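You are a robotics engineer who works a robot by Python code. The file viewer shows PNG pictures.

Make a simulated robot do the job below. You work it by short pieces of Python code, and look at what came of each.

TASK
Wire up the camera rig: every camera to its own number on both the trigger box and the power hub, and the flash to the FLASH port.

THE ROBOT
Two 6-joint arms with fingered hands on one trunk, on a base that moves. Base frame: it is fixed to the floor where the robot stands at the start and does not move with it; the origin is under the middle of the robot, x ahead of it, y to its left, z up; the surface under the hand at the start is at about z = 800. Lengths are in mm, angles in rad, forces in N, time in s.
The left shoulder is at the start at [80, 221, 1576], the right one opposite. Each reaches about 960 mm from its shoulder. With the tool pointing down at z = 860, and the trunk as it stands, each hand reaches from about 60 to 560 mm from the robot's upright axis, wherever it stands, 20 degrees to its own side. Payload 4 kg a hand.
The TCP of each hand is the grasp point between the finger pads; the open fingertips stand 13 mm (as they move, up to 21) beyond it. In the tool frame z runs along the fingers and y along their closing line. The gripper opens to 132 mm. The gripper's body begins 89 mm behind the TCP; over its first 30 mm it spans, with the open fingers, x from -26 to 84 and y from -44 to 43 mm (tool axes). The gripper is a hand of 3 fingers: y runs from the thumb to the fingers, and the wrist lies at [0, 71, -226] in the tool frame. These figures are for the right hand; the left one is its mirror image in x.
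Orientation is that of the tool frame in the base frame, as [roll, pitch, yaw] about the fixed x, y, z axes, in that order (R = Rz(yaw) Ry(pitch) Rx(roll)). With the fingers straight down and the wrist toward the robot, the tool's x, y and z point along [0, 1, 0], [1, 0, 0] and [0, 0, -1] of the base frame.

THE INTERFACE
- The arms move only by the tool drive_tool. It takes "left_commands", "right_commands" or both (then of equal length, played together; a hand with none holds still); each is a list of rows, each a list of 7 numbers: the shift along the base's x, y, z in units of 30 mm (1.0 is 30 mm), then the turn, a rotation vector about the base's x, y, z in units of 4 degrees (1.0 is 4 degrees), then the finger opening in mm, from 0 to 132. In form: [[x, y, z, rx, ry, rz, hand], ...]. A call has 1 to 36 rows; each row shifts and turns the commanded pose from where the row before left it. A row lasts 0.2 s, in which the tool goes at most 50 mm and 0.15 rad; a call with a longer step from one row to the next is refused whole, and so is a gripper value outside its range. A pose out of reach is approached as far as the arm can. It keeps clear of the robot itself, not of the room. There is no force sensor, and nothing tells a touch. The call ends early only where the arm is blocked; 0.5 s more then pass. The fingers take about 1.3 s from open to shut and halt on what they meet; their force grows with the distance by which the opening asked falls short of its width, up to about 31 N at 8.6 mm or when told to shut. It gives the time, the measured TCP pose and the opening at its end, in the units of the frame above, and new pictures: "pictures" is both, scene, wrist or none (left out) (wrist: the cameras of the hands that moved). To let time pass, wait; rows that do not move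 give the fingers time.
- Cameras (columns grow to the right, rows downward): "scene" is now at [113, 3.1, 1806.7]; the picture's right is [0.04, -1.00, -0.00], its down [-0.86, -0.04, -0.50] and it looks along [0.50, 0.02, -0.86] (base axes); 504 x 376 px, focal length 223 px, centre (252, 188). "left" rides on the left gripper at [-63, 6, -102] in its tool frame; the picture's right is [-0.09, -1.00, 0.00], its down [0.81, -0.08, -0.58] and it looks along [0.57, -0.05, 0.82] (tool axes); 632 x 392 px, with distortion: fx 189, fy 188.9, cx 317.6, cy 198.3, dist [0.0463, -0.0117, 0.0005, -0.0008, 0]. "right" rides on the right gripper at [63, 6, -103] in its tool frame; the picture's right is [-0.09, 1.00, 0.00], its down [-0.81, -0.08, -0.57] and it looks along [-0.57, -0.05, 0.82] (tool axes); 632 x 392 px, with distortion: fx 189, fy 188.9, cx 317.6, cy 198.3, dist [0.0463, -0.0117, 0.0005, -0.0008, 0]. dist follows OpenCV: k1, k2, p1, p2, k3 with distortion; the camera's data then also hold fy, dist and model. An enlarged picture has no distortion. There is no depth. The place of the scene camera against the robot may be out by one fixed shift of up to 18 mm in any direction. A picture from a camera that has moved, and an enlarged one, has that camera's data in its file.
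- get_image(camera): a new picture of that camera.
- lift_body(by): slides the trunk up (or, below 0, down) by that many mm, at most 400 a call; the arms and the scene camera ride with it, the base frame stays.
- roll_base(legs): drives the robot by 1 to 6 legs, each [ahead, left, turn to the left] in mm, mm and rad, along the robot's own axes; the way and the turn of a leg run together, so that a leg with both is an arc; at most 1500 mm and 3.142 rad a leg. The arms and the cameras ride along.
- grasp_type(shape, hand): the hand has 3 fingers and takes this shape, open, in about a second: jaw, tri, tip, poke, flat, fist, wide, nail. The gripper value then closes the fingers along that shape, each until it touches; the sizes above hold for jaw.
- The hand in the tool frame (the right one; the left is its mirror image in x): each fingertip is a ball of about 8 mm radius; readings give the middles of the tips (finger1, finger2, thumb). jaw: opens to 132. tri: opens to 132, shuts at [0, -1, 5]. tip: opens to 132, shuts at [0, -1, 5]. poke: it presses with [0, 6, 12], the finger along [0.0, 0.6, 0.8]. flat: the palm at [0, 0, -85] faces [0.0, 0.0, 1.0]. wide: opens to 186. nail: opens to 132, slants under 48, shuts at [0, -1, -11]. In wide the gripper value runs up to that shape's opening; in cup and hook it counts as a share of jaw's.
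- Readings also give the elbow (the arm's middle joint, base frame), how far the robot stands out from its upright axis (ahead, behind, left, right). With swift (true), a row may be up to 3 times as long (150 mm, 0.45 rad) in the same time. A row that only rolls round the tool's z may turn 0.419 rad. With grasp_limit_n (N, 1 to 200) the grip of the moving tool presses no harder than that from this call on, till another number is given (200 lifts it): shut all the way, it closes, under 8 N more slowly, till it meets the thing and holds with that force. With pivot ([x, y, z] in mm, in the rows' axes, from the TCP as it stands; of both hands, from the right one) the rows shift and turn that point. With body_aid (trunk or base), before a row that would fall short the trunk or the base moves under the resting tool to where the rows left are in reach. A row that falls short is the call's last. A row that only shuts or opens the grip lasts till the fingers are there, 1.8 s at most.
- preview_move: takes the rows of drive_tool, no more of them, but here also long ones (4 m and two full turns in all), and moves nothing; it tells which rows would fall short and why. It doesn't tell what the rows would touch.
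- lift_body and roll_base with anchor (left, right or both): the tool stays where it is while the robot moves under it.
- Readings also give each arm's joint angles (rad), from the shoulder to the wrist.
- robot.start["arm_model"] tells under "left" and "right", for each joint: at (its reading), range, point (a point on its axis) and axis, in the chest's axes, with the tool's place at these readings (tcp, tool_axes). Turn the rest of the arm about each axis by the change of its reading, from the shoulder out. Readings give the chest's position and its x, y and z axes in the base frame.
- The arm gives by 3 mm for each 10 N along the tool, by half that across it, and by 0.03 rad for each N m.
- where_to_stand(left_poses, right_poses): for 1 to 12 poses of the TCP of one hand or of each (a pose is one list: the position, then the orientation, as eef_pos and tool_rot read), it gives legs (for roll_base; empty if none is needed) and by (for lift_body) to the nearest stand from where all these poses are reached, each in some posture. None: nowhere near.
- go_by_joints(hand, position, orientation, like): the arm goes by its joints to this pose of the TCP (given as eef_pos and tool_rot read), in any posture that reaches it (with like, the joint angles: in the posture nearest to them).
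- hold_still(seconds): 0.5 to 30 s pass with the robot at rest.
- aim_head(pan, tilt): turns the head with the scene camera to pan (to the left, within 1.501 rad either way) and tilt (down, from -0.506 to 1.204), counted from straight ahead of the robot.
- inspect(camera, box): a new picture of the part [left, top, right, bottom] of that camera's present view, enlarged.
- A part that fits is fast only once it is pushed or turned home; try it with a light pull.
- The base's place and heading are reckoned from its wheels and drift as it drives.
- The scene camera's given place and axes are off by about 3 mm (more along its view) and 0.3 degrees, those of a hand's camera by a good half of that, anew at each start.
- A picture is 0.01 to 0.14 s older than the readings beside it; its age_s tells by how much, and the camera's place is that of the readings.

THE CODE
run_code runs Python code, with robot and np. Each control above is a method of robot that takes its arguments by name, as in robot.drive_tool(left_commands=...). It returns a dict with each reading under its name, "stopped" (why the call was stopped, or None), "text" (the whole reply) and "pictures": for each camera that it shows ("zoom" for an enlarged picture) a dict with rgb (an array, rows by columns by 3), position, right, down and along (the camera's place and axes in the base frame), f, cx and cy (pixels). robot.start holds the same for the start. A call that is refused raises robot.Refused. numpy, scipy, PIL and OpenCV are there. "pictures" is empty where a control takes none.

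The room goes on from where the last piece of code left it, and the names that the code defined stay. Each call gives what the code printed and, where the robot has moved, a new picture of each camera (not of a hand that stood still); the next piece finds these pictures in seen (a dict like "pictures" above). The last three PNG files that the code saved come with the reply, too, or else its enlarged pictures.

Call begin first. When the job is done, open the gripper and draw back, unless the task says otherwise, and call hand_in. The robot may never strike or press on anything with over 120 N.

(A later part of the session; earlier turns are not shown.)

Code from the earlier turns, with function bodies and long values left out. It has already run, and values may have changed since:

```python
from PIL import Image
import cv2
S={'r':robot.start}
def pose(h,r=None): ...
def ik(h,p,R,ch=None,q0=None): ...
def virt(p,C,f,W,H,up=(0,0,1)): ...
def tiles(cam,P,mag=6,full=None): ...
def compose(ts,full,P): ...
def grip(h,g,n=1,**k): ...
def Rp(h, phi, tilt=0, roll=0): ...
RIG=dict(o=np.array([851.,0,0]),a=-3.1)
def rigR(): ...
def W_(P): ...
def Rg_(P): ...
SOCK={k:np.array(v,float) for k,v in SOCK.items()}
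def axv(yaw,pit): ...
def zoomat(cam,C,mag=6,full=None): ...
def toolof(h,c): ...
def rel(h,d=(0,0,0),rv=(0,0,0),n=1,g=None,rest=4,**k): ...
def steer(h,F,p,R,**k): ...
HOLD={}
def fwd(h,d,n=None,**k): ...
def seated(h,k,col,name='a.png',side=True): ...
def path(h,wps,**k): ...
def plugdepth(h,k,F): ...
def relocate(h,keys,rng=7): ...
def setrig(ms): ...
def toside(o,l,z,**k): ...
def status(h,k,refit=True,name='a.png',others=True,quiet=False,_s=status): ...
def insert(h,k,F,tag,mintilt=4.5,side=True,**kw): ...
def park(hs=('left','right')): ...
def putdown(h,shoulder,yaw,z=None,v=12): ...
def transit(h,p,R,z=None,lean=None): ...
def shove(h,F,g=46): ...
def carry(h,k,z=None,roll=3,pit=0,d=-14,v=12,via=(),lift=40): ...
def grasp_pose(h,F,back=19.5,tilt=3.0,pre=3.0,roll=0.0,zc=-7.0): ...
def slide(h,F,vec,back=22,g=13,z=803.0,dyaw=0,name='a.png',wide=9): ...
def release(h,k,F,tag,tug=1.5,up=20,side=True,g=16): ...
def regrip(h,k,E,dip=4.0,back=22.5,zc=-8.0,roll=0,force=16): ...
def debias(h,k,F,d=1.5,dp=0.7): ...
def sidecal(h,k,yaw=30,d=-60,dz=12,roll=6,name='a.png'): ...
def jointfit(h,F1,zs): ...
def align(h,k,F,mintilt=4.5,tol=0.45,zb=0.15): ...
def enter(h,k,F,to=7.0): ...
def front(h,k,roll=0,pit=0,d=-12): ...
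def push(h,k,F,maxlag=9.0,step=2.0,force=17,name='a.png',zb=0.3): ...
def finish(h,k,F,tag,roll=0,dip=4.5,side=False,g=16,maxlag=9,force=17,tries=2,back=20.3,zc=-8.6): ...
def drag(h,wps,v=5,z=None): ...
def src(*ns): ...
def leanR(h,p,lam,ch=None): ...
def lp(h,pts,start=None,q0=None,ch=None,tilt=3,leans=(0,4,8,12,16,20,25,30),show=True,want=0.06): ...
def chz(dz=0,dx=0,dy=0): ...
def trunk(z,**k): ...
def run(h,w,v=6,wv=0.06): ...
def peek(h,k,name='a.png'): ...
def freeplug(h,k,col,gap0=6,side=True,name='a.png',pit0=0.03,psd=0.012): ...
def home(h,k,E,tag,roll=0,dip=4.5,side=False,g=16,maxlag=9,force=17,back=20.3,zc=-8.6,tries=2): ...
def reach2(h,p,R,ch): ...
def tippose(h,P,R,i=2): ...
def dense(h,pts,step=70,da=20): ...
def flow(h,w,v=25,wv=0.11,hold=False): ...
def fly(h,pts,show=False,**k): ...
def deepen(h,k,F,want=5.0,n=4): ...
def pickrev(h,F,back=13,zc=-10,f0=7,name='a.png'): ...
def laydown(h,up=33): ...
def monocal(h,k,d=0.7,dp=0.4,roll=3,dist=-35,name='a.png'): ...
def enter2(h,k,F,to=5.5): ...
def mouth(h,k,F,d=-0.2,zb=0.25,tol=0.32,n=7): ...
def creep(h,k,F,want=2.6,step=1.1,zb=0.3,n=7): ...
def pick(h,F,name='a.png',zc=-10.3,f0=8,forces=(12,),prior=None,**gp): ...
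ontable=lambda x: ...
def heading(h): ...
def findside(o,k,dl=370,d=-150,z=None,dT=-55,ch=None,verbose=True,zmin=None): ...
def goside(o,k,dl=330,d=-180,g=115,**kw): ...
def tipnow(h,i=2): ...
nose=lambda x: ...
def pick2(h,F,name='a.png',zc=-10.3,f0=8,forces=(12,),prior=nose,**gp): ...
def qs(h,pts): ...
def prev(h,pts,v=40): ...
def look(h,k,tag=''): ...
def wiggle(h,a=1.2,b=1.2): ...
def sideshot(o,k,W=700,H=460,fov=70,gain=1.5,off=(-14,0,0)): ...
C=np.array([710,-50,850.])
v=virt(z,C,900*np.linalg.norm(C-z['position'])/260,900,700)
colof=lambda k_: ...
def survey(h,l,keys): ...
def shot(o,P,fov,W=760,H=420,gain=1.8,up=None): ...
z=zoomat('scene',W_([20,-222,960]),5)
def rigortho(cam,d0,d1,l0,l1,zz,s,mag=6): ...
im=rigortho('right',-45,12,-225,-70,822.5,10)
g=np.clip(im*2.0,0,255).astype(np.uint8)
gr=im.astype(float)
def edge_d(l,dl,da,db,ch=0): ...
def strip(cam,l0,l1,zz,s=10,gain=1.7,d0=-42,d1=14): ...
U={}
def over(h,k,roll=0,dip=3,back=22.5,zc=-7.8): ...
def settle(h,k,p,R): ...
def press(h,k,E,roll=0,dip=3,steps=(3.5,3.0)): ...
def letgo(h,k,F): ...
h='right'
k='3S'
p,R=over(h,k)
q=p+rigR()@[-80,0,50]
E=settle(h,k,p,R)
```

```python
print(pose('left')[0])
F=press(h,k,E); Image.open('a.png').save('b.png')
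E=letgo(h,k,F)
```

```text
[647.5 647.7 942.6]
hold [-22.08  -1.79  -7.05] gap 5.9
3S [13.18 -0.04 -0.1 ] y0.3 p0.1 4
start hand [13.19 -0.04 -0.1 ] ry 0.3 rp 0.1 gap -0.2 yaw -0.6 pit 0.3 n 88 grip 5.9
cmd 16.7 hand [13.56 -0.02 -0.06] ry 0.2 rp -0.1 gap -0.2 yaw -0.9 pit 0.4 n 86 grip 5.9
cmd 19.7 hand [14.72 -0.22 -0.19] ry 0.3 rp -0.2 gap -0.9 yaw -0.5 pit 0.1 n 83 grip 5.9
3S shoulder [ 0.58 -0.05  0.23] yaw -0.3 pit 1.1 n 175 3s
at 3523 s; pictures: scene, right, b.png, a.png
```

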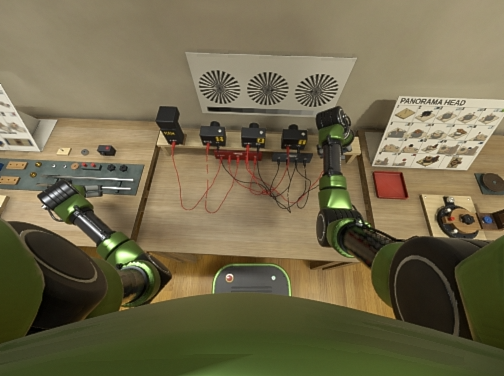

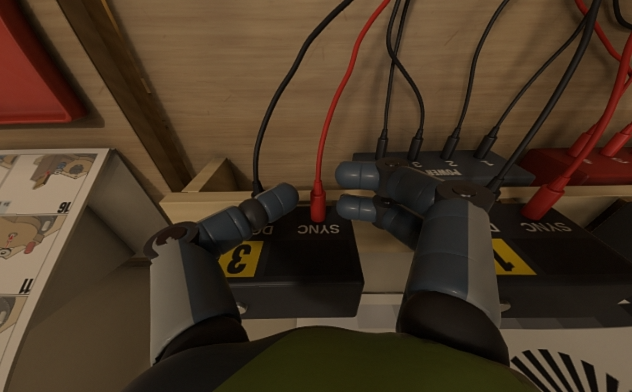

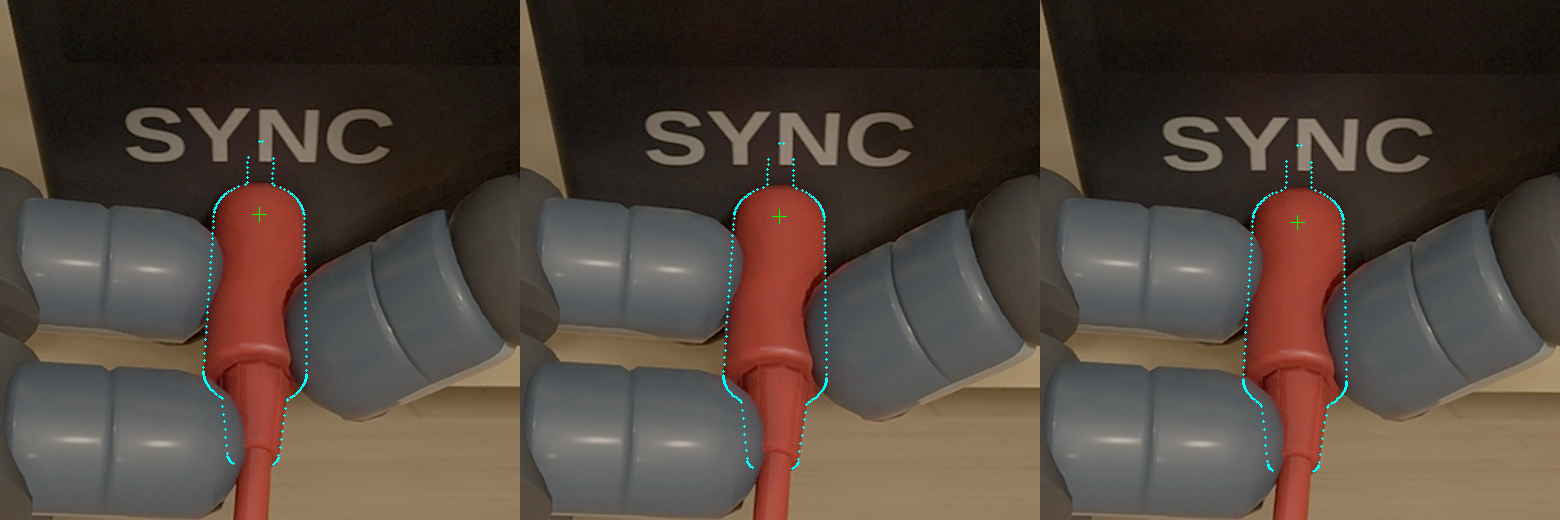

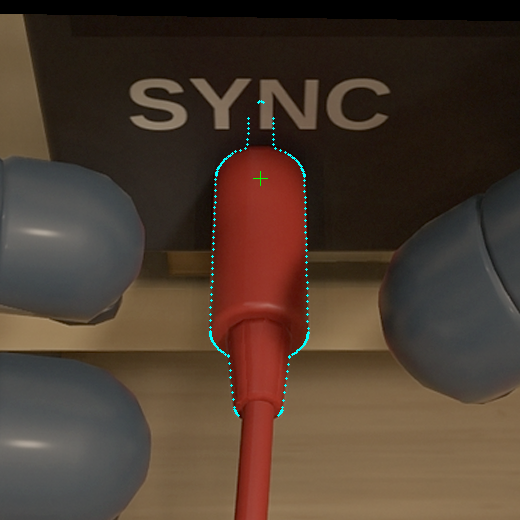

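```python
rel(h,rigR()@[-50,0,35],n=4)
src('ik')
import inspect as _i
for hh,kk,ro in [('right','4S',0),('left','4S',14),('left','4D',0),('left','2D',0),('right','P4',14)]:
    hold=HOLD.get(hh); p,R=over(hh,kk,roll=ro)
    out=[]
    for dz in (0,-40,-80):
        q,e,m=ik(hh,p+[8,0,-dz],R,None,np.array([-0.2,0.4,0,1.1,-0.6,-1.6,-1.3])); out.append((dz,round(e,1),round(m,2),round(q[3],2),round(q[5],2)))
    print(hh,kk,out)
```

```text
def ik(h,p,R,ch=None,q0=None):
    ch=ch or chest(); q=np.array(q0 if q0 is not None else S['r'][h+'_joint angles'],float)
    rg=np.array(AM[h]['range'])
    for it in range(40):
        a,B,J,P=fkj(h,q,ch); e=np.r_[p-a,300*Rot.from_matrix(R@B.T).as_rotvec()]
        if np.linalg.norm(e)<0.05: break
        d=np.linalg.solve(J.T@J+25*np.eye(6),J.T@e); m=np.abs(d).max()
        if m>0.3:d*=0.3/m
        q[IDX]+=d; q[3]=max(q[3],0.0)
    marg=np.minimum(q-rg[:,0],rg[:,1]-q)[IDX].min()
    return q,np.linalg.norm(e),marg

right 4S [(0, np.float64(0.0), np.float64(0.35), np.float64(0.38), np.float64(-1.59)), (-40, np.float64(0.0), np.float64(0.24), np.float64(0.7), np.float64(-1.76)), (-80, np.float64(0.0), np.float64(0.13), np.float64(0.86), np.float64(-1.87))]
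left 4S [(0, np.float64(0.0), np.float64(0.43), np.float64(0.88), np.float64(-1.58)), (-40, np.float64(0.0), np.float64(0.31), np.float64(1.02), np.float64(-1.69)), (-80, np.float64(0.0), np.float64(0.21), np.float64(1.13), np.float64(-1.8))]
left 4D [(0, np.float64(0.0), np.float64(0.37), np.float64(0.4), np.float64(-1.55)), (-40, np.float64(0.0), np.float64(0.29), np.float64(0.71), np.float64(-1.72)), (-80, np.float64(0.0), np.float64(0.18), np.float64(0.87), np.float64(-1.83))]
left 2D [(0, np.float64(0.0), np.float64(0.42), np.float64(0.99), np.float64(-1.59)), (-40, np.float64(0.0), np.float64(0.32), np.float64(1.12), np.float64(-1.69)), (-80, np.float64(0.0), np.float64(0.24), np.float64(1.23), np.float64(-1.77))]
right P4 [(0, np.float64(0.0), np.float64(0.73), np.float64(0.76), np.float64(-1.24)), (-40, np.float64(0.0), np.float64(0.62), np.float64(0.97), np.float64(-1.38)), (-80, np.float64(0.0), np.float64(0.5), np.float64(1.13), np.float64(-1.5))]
at 3525 s; pictures: scene, right
```

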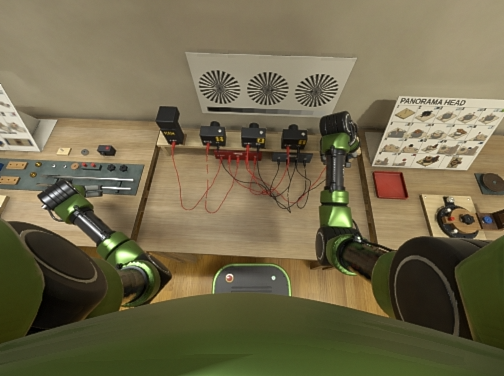

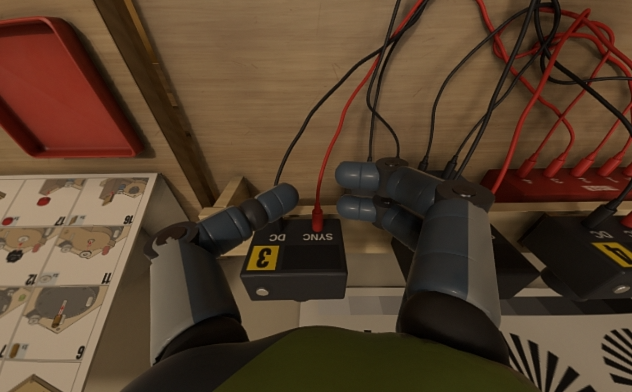

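```python
rel('left',[0,0,110],n=4); rel('right',[0,0,10],n=1)
trunk(1445,anchor='right')
h='right'; k='4S'; p,R=over(h,k)
q=p+rigR()@[-70,0,50]; q0=pose(h)[0]; pts=[(q0[0],q0[1]+60,975,1,3),(q[0],q[1],q[2],1,3)]; prev(h,pts)
fly(h,pts,show=True); path(h,[(p+rigR()@[-20,0,22],R)],v=15); rel(h)
E=settle(h,k,p,R); print(E['gap'],E['n'],S['r']['right_joint angles'])
```

```text
chest [205.3, 47.7, 1446.0]
12 every row is in reach
right fingertips at the last pose, as now bent (base frame): [[750.0, 78.0, 974.0], [773.0, 78.0, 982.0], [762.0, 39.0, 975.0]]
lean/marg/elbow 0/0.13/e1.8 0/0.06/e1.7 8/0.09/e1.8 12/0.08/e1.7 16/0.09/e1.7 16/0.07/e1.6
4S shoulder [-0.12  0.01  0.26] yaw 0.2 pit 1.1 n 154 4s 4d t3 t4
4S shoulder [-0.06 -0.04  0.13] yaw 0.3 pit 0.5 n 153 4s 2d
plug [-0.09 -0.    0.16] yaw 0.3 pit 0.3 n 140
0.08684990316817835 140 [-0.515, 0.707, 0.0, 0.859, -0.653, -1.841, -1.147]
at 3541 s; pictures: scene, right, left, c.png, b.png
```

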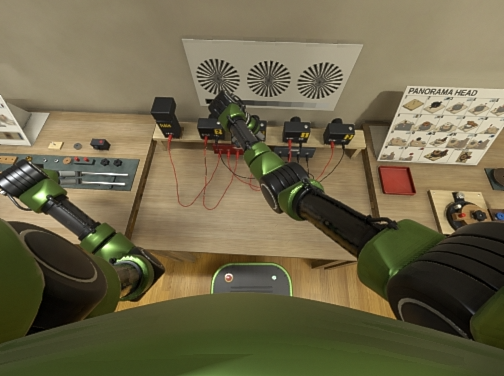

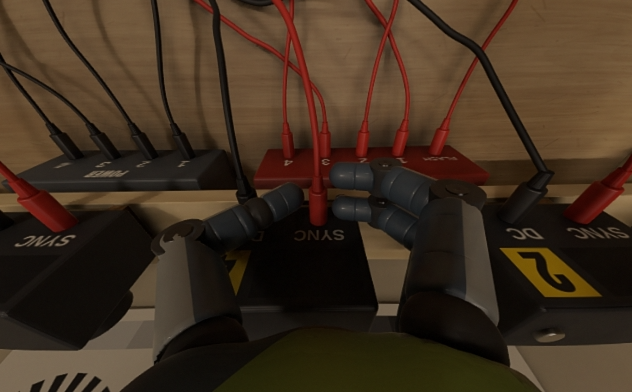

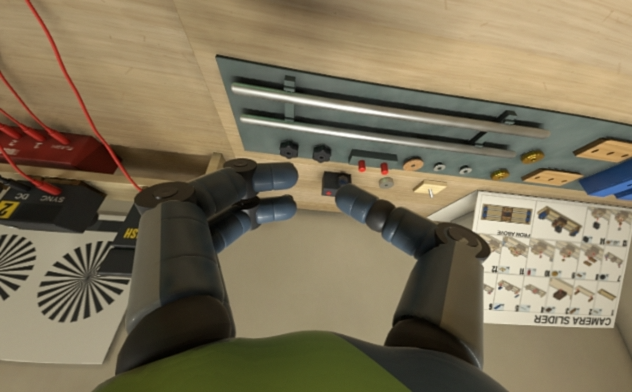

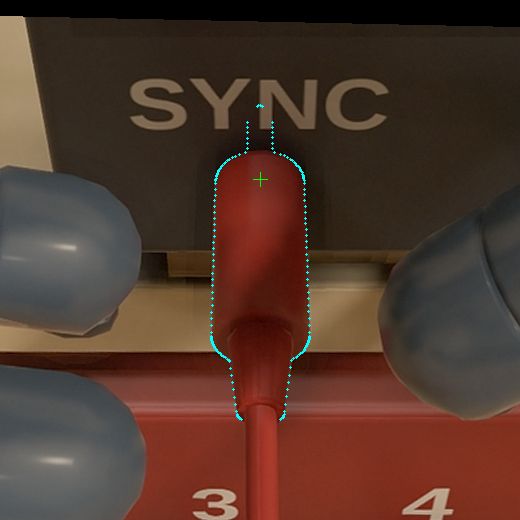

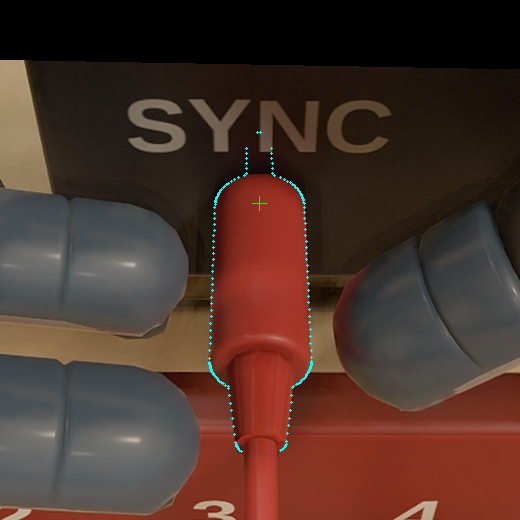

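```python
F=press(h,k,E); Image.open('a.png').save('b.png')
E=letgo(h,k,F)
```

```text
hold [-21.97  -0.97  -6.74] gap 5.8
4S [13.01  0.08  0.12] y-0.2 p0.1 6
start hand [13.01  0.08  0.12] ry -0.2 rp 0.1 gap -0.2 yaw 0.2 pit 0.1 n 83 grip 5.8
cmd 16.5 hand [13.92  0.23  0.26] ry -0.2 rp 0.0 gap -0.4 yaw -0.1 pit -0.1 n 83 grip 5.8
cmd 19.5 hand [14.98  0.05  0.15] ry -0.3 rp -0.0 gap -0.8 yaw -0.0 pit 0.4 n 84 grip 5.8
4S shoulder [0.7  0.05 0.28] yaw 0.2 pit 0.9 n 158 4s t4
at 3557 s; pictures: scene, right, b.png, a.png
```

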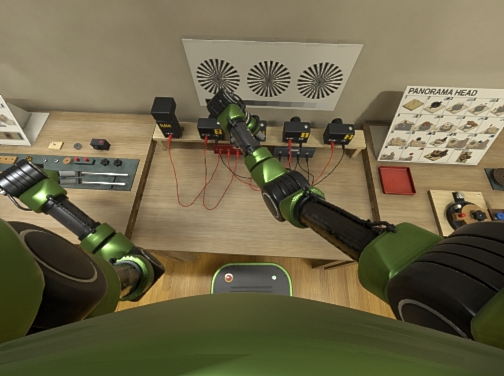

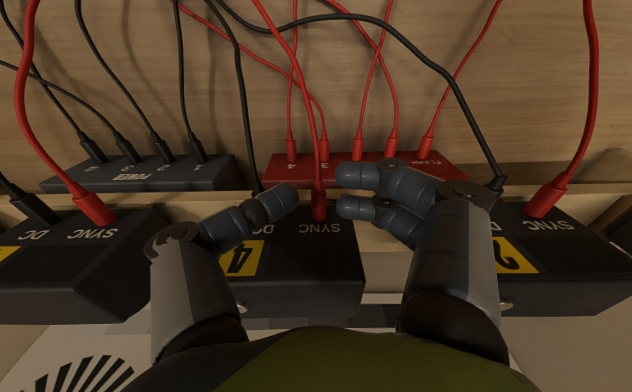

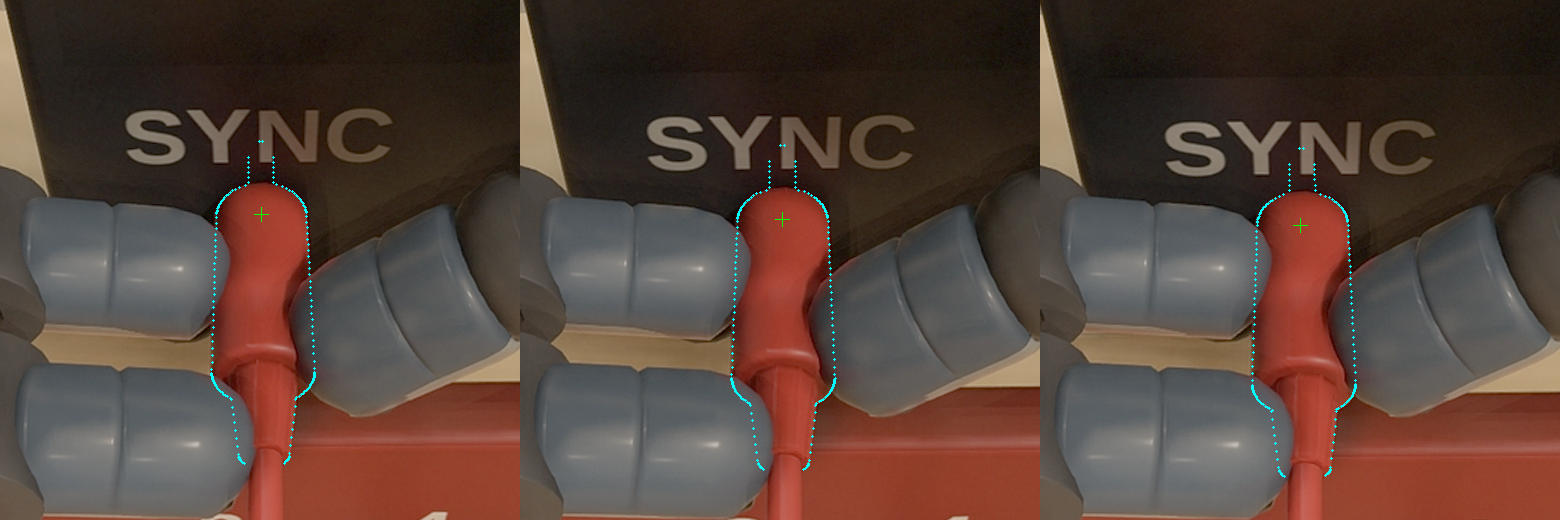

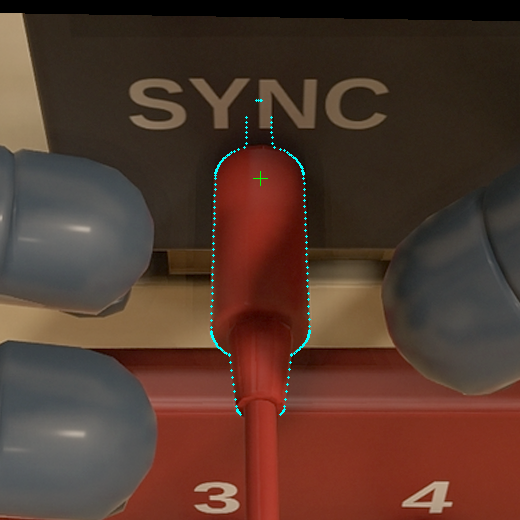

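```python
rel(h,rigR()@[-50,0,30],n=4)
k='P4'; p,R=over(h,k,roll=12.5,dip=6)
q=p+rigR()@[-110,0,160]; fly(h,[(q[0],q[1],q[2],1,6)],show=True)
goside('left','P1'); rel('left',[10,-60,12],n=4)
print(Rg_(p),[Rg_(p+R@np.array(t)).round(0) for t in S['r']['right_fingertips']])
path(h,[(p+rigR()@[-100,0,70],R),(p+rigR()@[-80,0,32],R),(p+rigR()@[-50,0,26],R)],v=10); rel(h)
C=W_(SOCK[k]+[-35,0,60]); z=zoomat('left',C,2.6); v=virt(z,C,900*np.linalg.norm(C-z['position'])/230,900,760); Image.fromarray(np.clip(v['rgb']*1.3,0,255).astype(np.uint8)).save('b.png')
```

```text
t=3558.5 stop=None | l [ 646.   647.9 1005.1] rpy[180.  -28.1  -0.3] gap 22.4 | r [793.6  57.3 954. ] rpy[ 180.     2.9 -179.2] gap 21.8
STOP None ['right hand out of reach, approached as far as the arm can: row 3 (row 3: joint 5 at its end (1 is at the shoulder); short by 15.0 mm and 0.0 rad)']
Traceback (most recent call last):
  File "code344", line 1, in <module>
    rel(h,rigR()@[-50,0,30],n=4)
    ~~~^^^^^^^^^^^^^^^^^^^^^^^^^
  File "code32", line 5, in rel
    return drive(**{h+'_commands':[row]*n+[[0,0,0,0,0,0,float(G[h])]]*rest},**{'quiet':True,**k})
  File "code5", line 9, in drive
    if not ok: raise Short()
               ^^^^^^^^^^^^^
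Short
at 3558 s; pictures: scene, right
```

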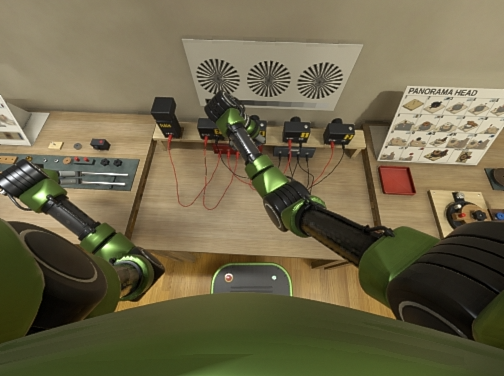

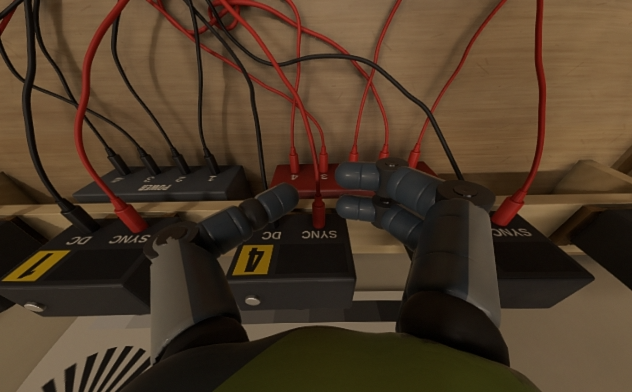

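```python
fly(h,[(765,50,968,1,12)],show=True)
k='P4'; p,R=over(h,k,roll=12.5,dip=6)
q=p+rigR()@[-110,0,160]; fly(h,[(q[0],q[1],q[2],1,6)],show=True)
goside('left','P1'); rel('left',[10,-60,12],n=4)
print(Rg_(p),[Rg_(p+R@np.array(t)).round(0) for t in S['r']['right_fingertips']])
path(h,[(p+rigR()@[-100,0,70],R),(p+rigR()@[-80,0,32],R),(p+rigR()@[-50,0,26],R)],v=10); rel(h)
C=W_(SOCK[k]+[-35,0,60]); z=zoomat('left',C,2.6); v=virt(z,C,900*np.linalg.norm(C-z['position'])/230,900,760); Image.fromarray(np.clip(v['rgb']*1.3,0,255).astype(np.uint8)).save('b.png')
```

```text
lean/marg/elbow 25/0.07/e1.7
lean/marg/elbow 20/0.11/e1.8 12/0.07/e1.8 8/0.10/e1.9 0/0.10/e1.9
left P1 -180 (array([723.18, 141.74, 905.74]), (72, 40, np.float64(0.25), -1, 189, -60, 886))
[ -21.82 -205.95  814.88] [array([ -36., -191.,  828.]), array([ -13., -190.,  831.]), array([ -21., -228.,  822.])]
at 3585 s; pictures: scene, right, left, b.png
```

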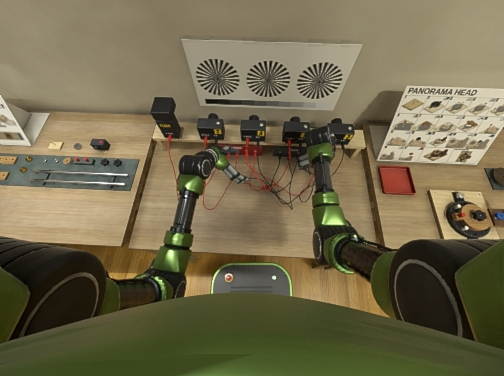

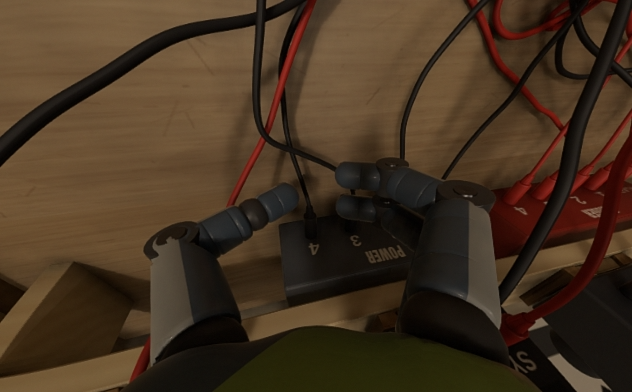

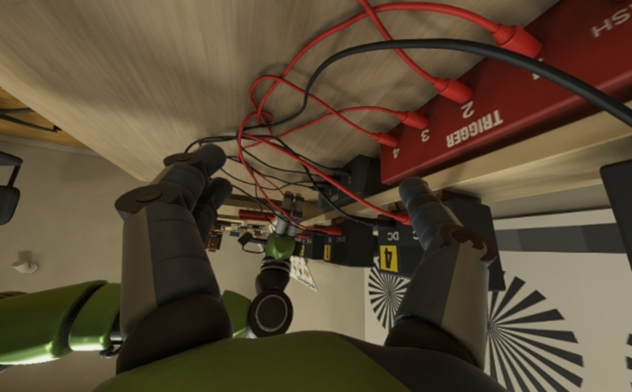

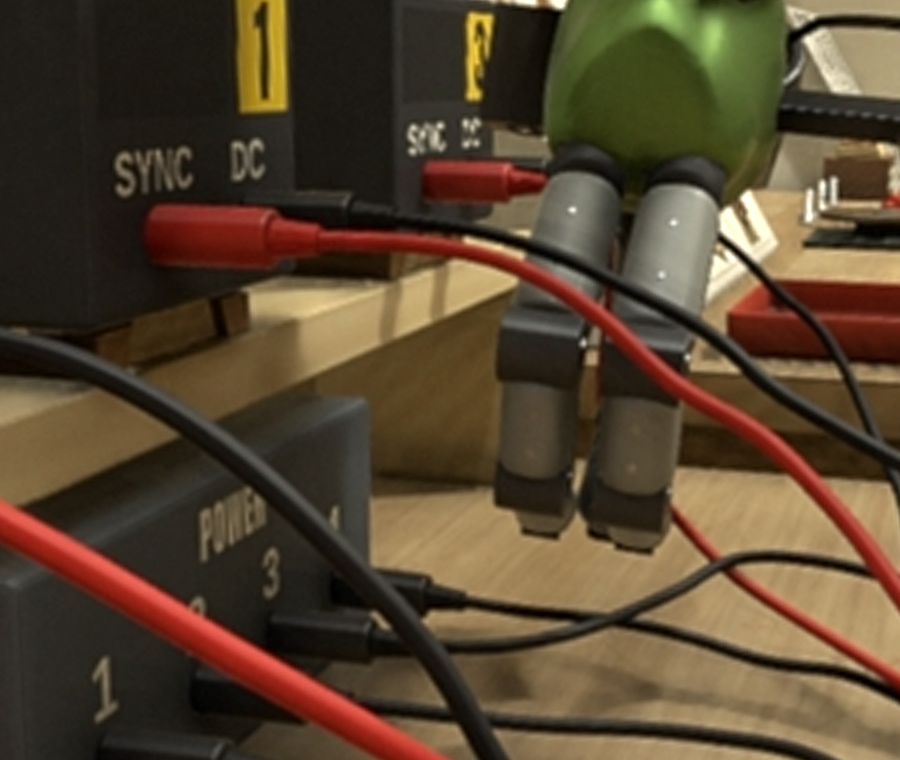

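```python
grip(h,17,2); path(h,[(p+rigR()@[-20,0,20],R)],v=6); rel(h)
E=seated(h,k,'black',name='c.png',side=False); steer(h,E,p+rigR()@[-3,0,12],R,n=4,g=16)
def sv(name):
    C=W_(SOCK[k]+[-25,0,50]); z=zoomat('left',C,3); v=virt(z,C,800*np.linalg.norm(C-z['position'])/190,800,760); Image.fromarray(np.clip(v['rgb']*1.3,0,255).astype(np.uint8)).save(name)
sv('b.png'); print(Rg_(pose(h)[0])-Rg_(p))
```

```text
P4 shoulder [-0.47 -0.06  0.04] yaw 0.3 pit 3.2 n 160 p4
[-1.89  0.09 11.48]
at 3591 s; pictures: scene, right, c.png, b.png
```

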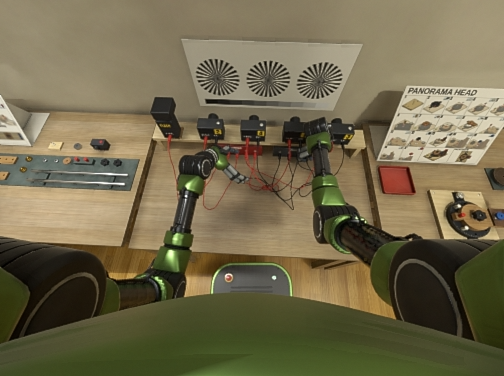

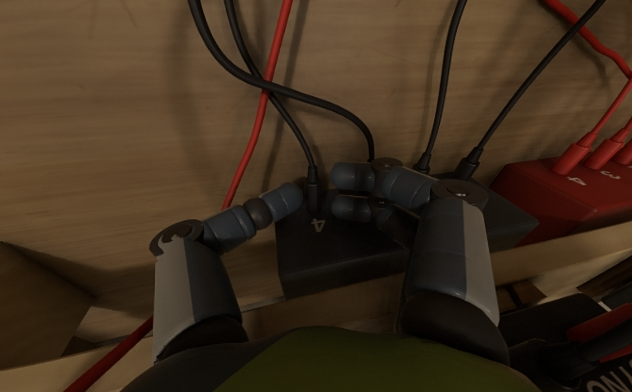

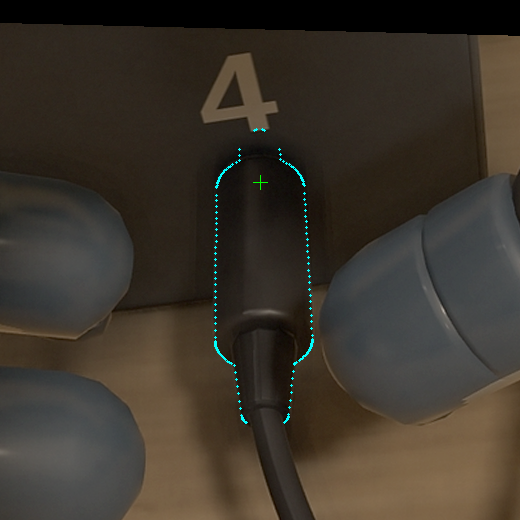

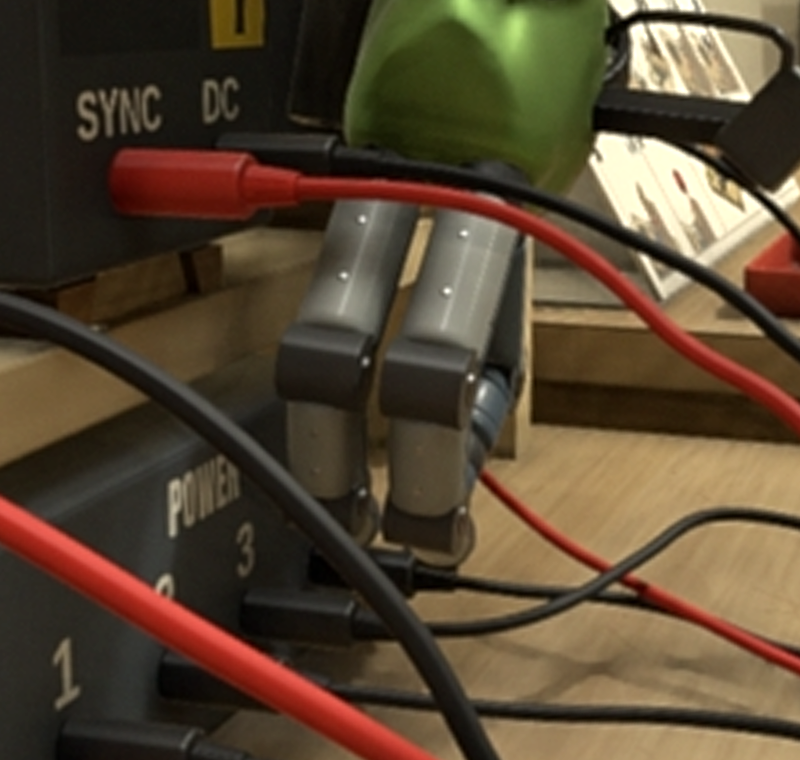

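```python
E=seated(h,k,'black',name=None,side=False); steer(h,E,p+rigR()@[-1,0,1.0],R,n=4)
E=freeplug(h,k,'black',0.3,side=False,name='c.png',pit0=0.02); sv('b.png'); print(Rg_(toolof(h,E['zoom'])[0])-Rg_(p)); assert E['n']>90
E['pit']=min(E['pit'],1.0); E['ax']=axv(np.radians(E['yaw']),np.radians(E['pit']))
F=press(h,k,E,roll=12.5,dip=5)
```

```text
P4 shoulder [-0.2  -0.06 -0.03] yaw 0.2 pit 4.0 n 163 p4
plug [-0.82 -0.15  0.13] yaw 0.5 pit 2.5 n 147
[-1.34 -0.66  2.19]
hold [-22.15  -2.33  -5.66] gap 6.2
P4 [8.02 0.07 0.35] y0.1 p0.0 1
start hand [8.02 0.07 0.36] ry 0.1 rp 0.0 gap 0.6 yaw 0.4 pit 0.8 n 70 grip 6.2
cmd 11.5 hand [8.37 0.01 0.17] ry 0.1 rp -0.1 gap 0.6 yaw 0.5 pit 0.8 n 69 grip 6.2
cmd 14.5 hand [10.42  0.08 -0.79] ry 0.1 rp -0.1 gap -0.4 yaw 0.8 pit 0.5 n 72 grip 6.6
at 3604 s; pictures: scene, right, c.png, b.png, a.png
```

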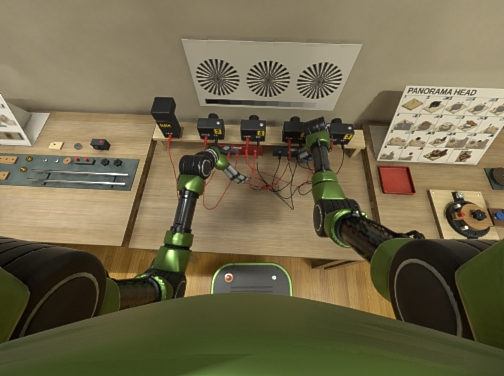

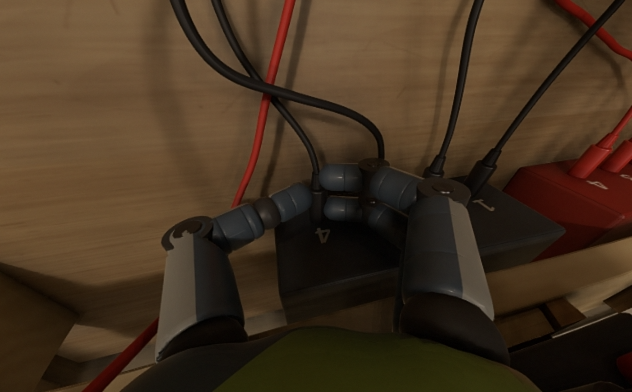

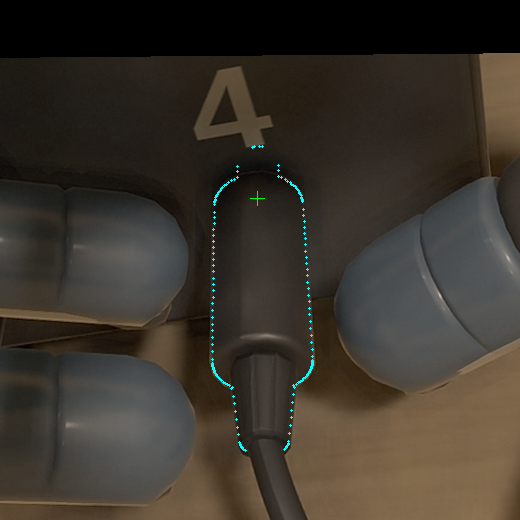

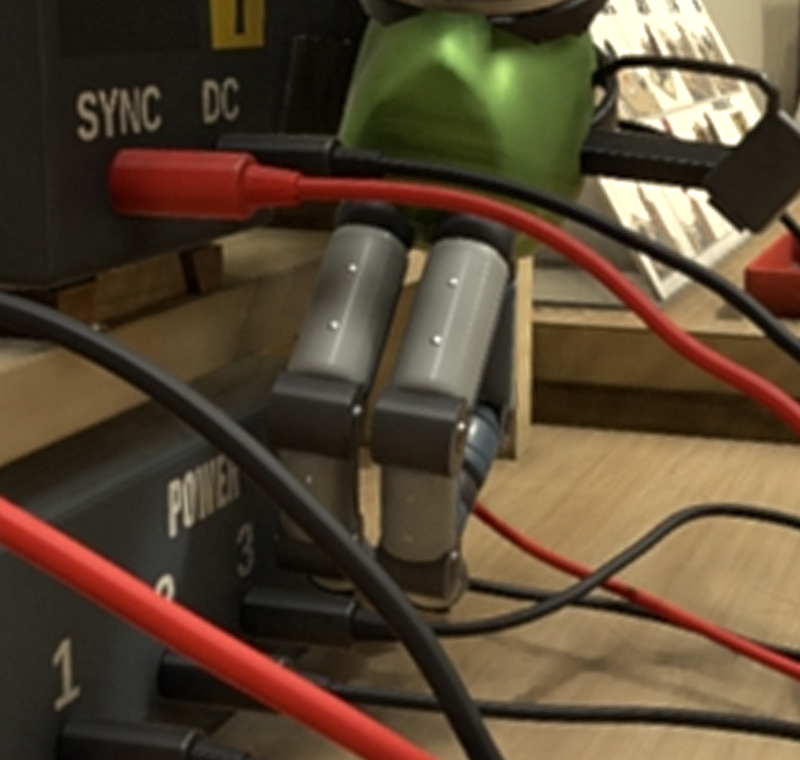

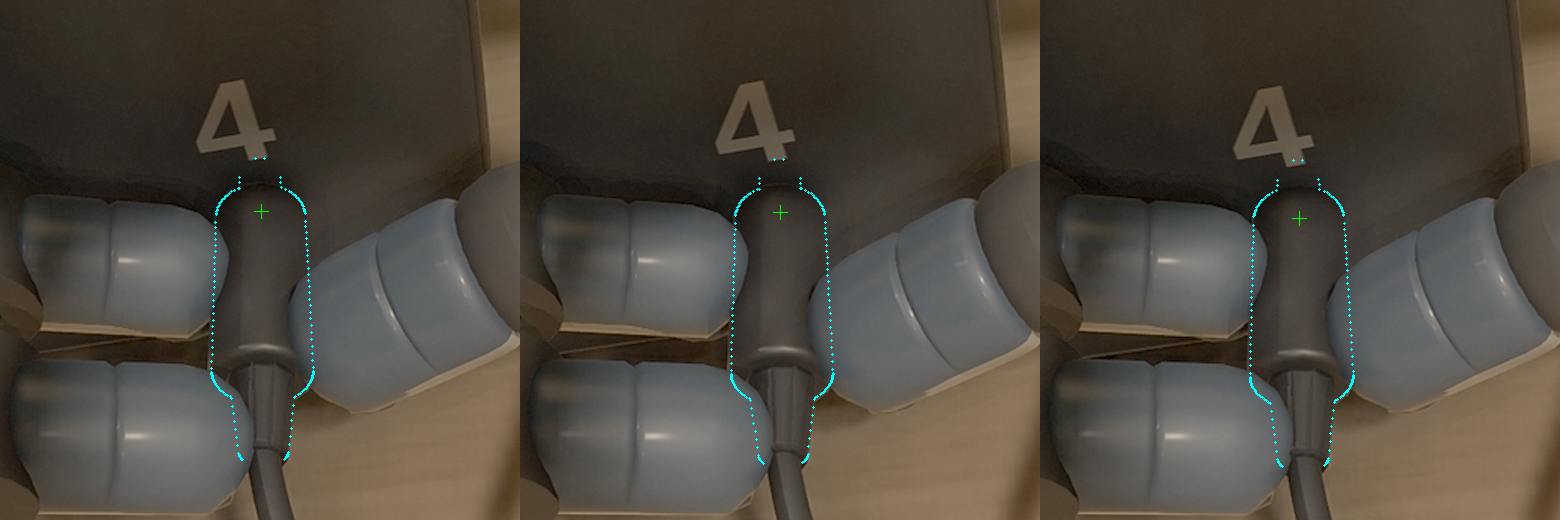

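```python
cmd=F['cmd']; rel(h,rigR()@[2,0,0.5],n=2); cmd+=2; F=look(h,k,'cmd %.1f'%cmd); F['cmd']=cmd
E=letgo(h,k,F)
p1,R1=pose(h); path(h,[(p1+rigR()@[-30,0,6],R1),(p1+rigR()@[-60,0,12],R1),(p1+rigR()@[-85,0,55],R1),(p1+rigR()@[-95,0,130],R1)],v=10); rel(h)
Image.fromarray(np.hstack([sideshot('left',kk,W=520,H=340,fov=75,off=(-14,-20,0)) for kk in ('P3','1S','3S')])).save('b.png')
```

```text
cmd 16.5 hand [11.02 -0.08 -0.56] ry 0.0 rp -0.1 gap -0.4 yaw 0.8 pit 0.7 n 70 grip 6.7
P4 shoulder [ 0.68 -0.01  0.06] yaw -0.1 pit 2.3 n 169 p4
at 3618 s; pictures: scene, right, a.png, b.png
```

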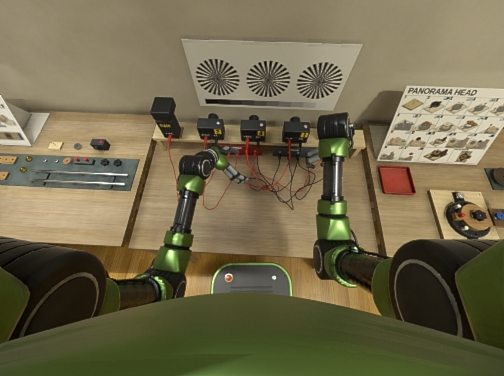

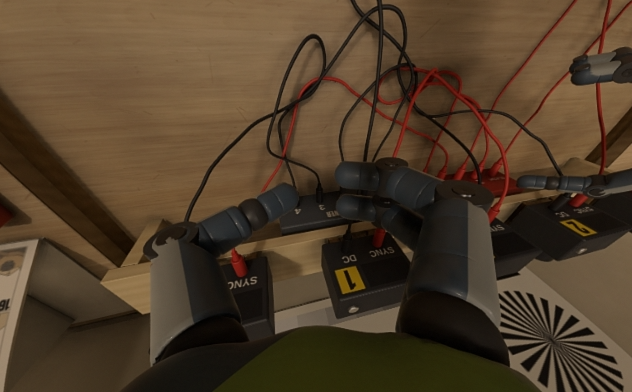

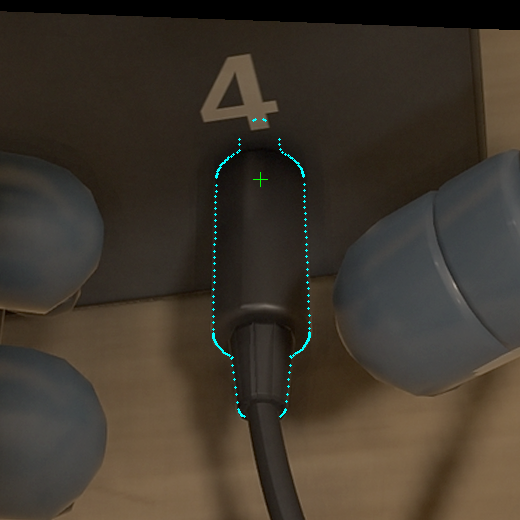

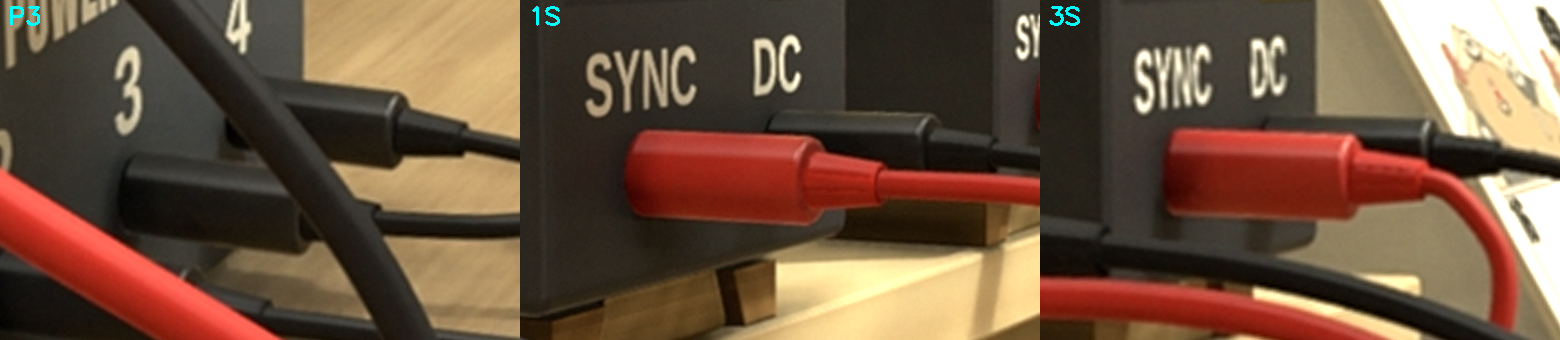

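```python
fly('right',[(690,-300,1000,0,15)]); park(['right'])
p0,R0=pose('left'); path('left',[(p0+rigR()@[-40,0,55],R0)]); grip('left',22,5)
h='left'; k='4D'; p,R=over(h,k)
q=p+rigR()@[-75,0,55]; pts=[(700,70,985,-35,25),(q[0],q[1],q[2],-8,3)]; prev(h,pts)
fly(h,pts,show=True); path(h,[(p+rigR()@[-20,0,22],R)],v=15); rel(h)
E=settle(h,k,p,R); print(E['gap'],E['n'],S['r']['left_joint angles'])
```

```text
14 every row is in reach
left fingertips at the last pose, as now bent (base frame): [[740.0, 0.0, 979.0], [763.0, -2.0, 987.0], [757.0, 37.0, 981.0]]
lean/marg/elbow 0/0.50/e2.0 0/0.47/e2.0 0/0.43/e2.0 0/0.14/e1.7 16/0.10/e1.6
4D shoulder [ 0.64 -0.11  0.06] yaw -0.4 pit 1.2 n 135 4d t4 t3
4D shoulder [ 0.4  -0.05  0.04] yaw -0.3 pit 0.4 n 151 4d t4 t3 1s
plug [ 0.22 -0.06  0.12] yaw -0.3 pit 0.1 n 147
-0.219449150294642 147 [-0.548, 0.707, 0.0, 0.853, -0.67, -1.787, -1.211]
at 3641 s; pictures: scene, right, left, c.png, b.png
```

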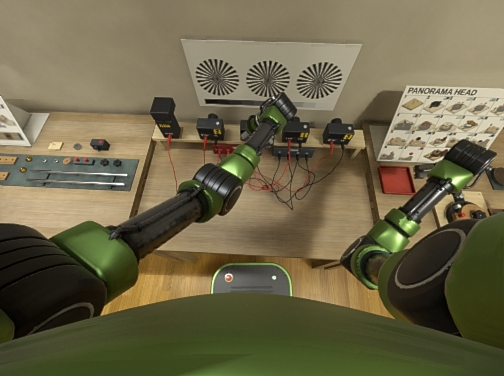

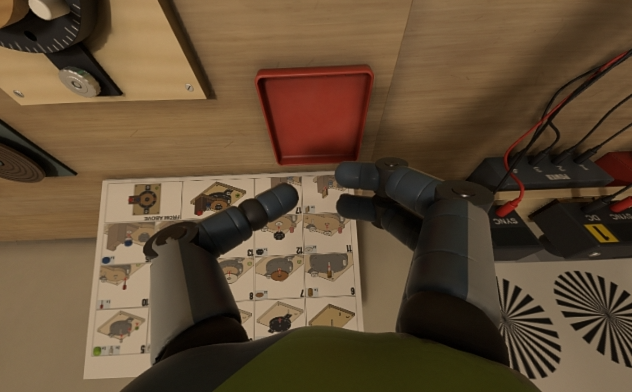

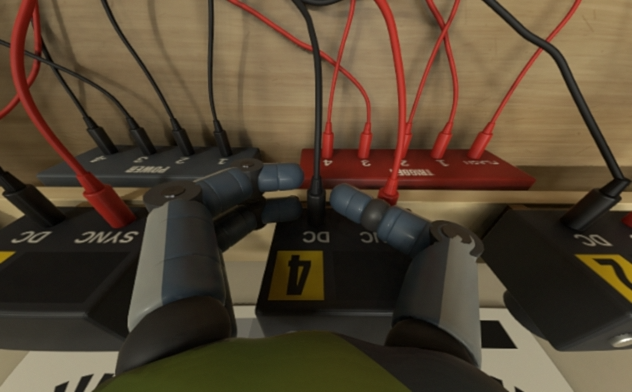

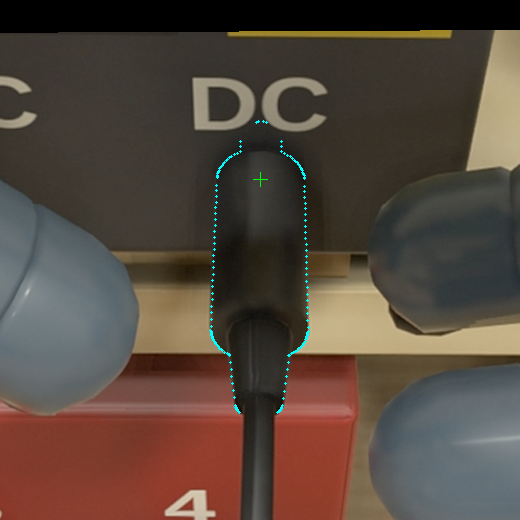

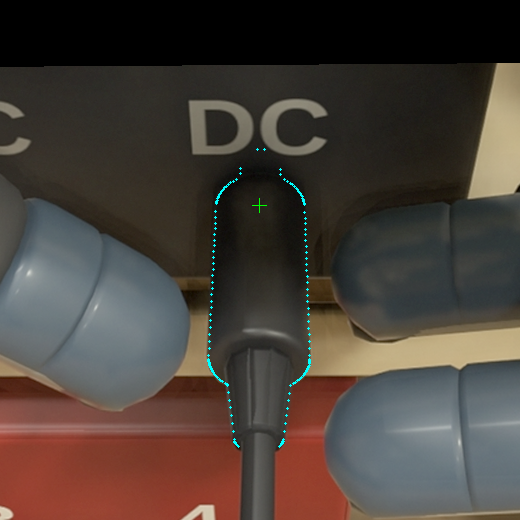

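```python
F=press(h,k,E); Image.open('a.png').save('d.png')
E=letgo(h,k,F)
q=pose(h)[0]; fly(h,[(q[0]-45,q[1]+5,q[2]+35,-8,6)],show=True)
k='2D'; p,R=over(h,k)
q=p+rigR()@[-65,0,55]; fly(h,[(q[0],q[1],q[2],-8,3)],show=True); path(h,[(p+rigR()@[-20,0,22],R)],v=15); rel(h)
E=settle(h,k,p,R); print(E['gap'],E['n'],S['r']['left_joint angles'])
```

```text
hold [22.53 -1.48 -6.56] gap 6.7
4D [9.26 0.19 0.47] y-0.3 p0.1 7
start hand [9.26 0.19 0.47] ry -0.3 rp 0.1 gap -0.6 yaw -0.3 pit 0.1 n 56 grip 6.7
cmd 12.8 hand [10.04 -0.04  1.11] ry -0.3 rp -0.1 gap -0.9 yaw -0.1 pit 0.0 n 63 grip 6.6
cmd 15.8 hand [10.92 -0.33  1.2 ] ry -0.3 rp -0.1 gap -1.1 yaw 0.4 pit 0.2 n 73 grip 6.0
4D shoulder [ 0.78 -0.1   0.1 ] yaw 0.5 pit 0.2 n 145 4d t4 t3
lean/marg/elbow 8/0.06/e1.5
lean/marg/elbow 8/0.06/e1.6 4/0.07/e1.6 0/0.09/e1.6
2D shoulder [-0.05 -0.02  0.04] yaw 0.3 pit 0.1 n 139 2d tf
2D shoulder [-0.11  0.01 -0.05] yaw 0.3 pit -0.9 n 156 2d tf t1 4s
plug [-0.23  0.11  0.09] yaw 0.5 pit -0.4 n 137
0.23336612745863788 137 [-0.276, 0.49, 0.0, 1.225, -0.707, -1.728, -1.522]
at 3669 s; pictures: scene, left, a.png, c.png, b.png
```

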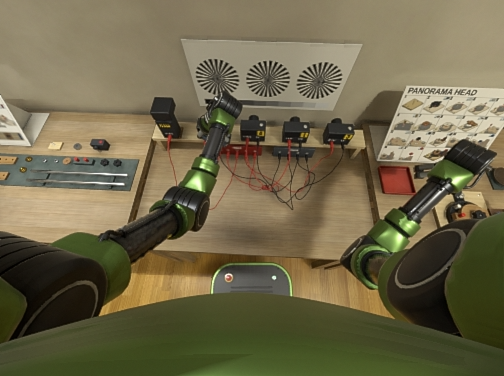

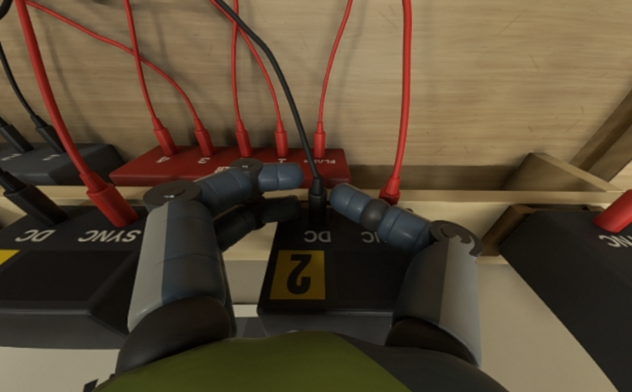

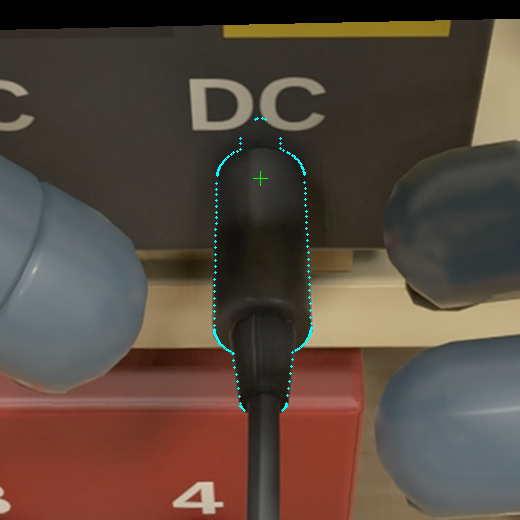

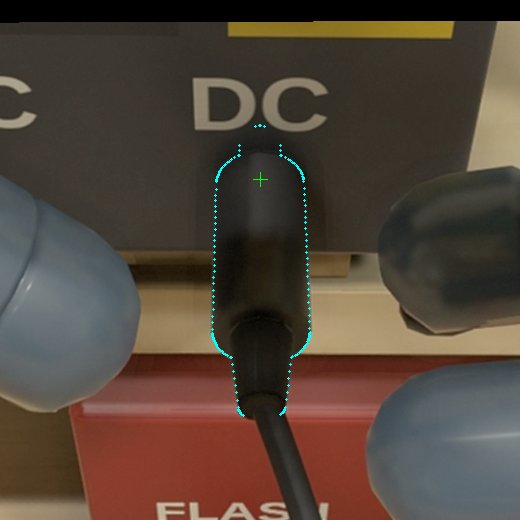

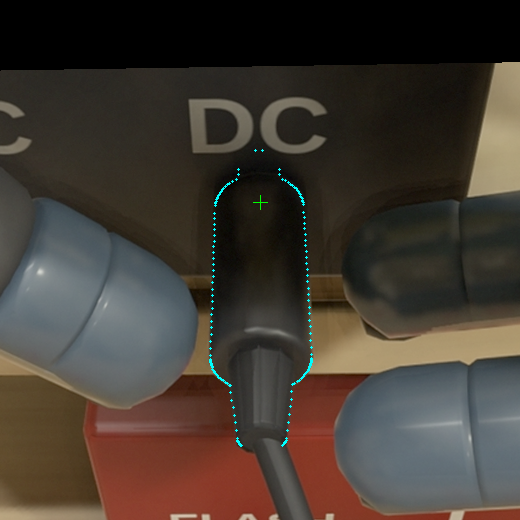

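```python
F=press(h,k,E); Image.open('a.png').save('b.png')
E=letgo(h,k,F)
```

```text
hold [22.08 -2.   -6.3 ] gap 6.6
2D [8.67 0.38 0.02] y0.1 p-0.0 6
start hand [8.67 0.38 0.02] ry 0.1 rp -0.0 gap -0.4 yaw 1.1 pit -0.3 n 63 grip 6.6
cmd 12.2 hand [ 9.37  0.21 -0.3 ] ry 0.1 rp -0.1 gap -0.3 yaw 1.8 pit -0.4 n 64 grip 6.7
cmd 15.2 hand [10.56  0.64 -1.09] ry -0.0 rp -0.1 gap -0.7 yaw 0.7 pit 0.2 n 57 grip 6.7
2D shoulder [ 0.76 -0.13  0.07] yaw 1.1 pit 1.4 n 154 2d tf
at 3684 s; pictures: scene, left, b.png, a.png
```

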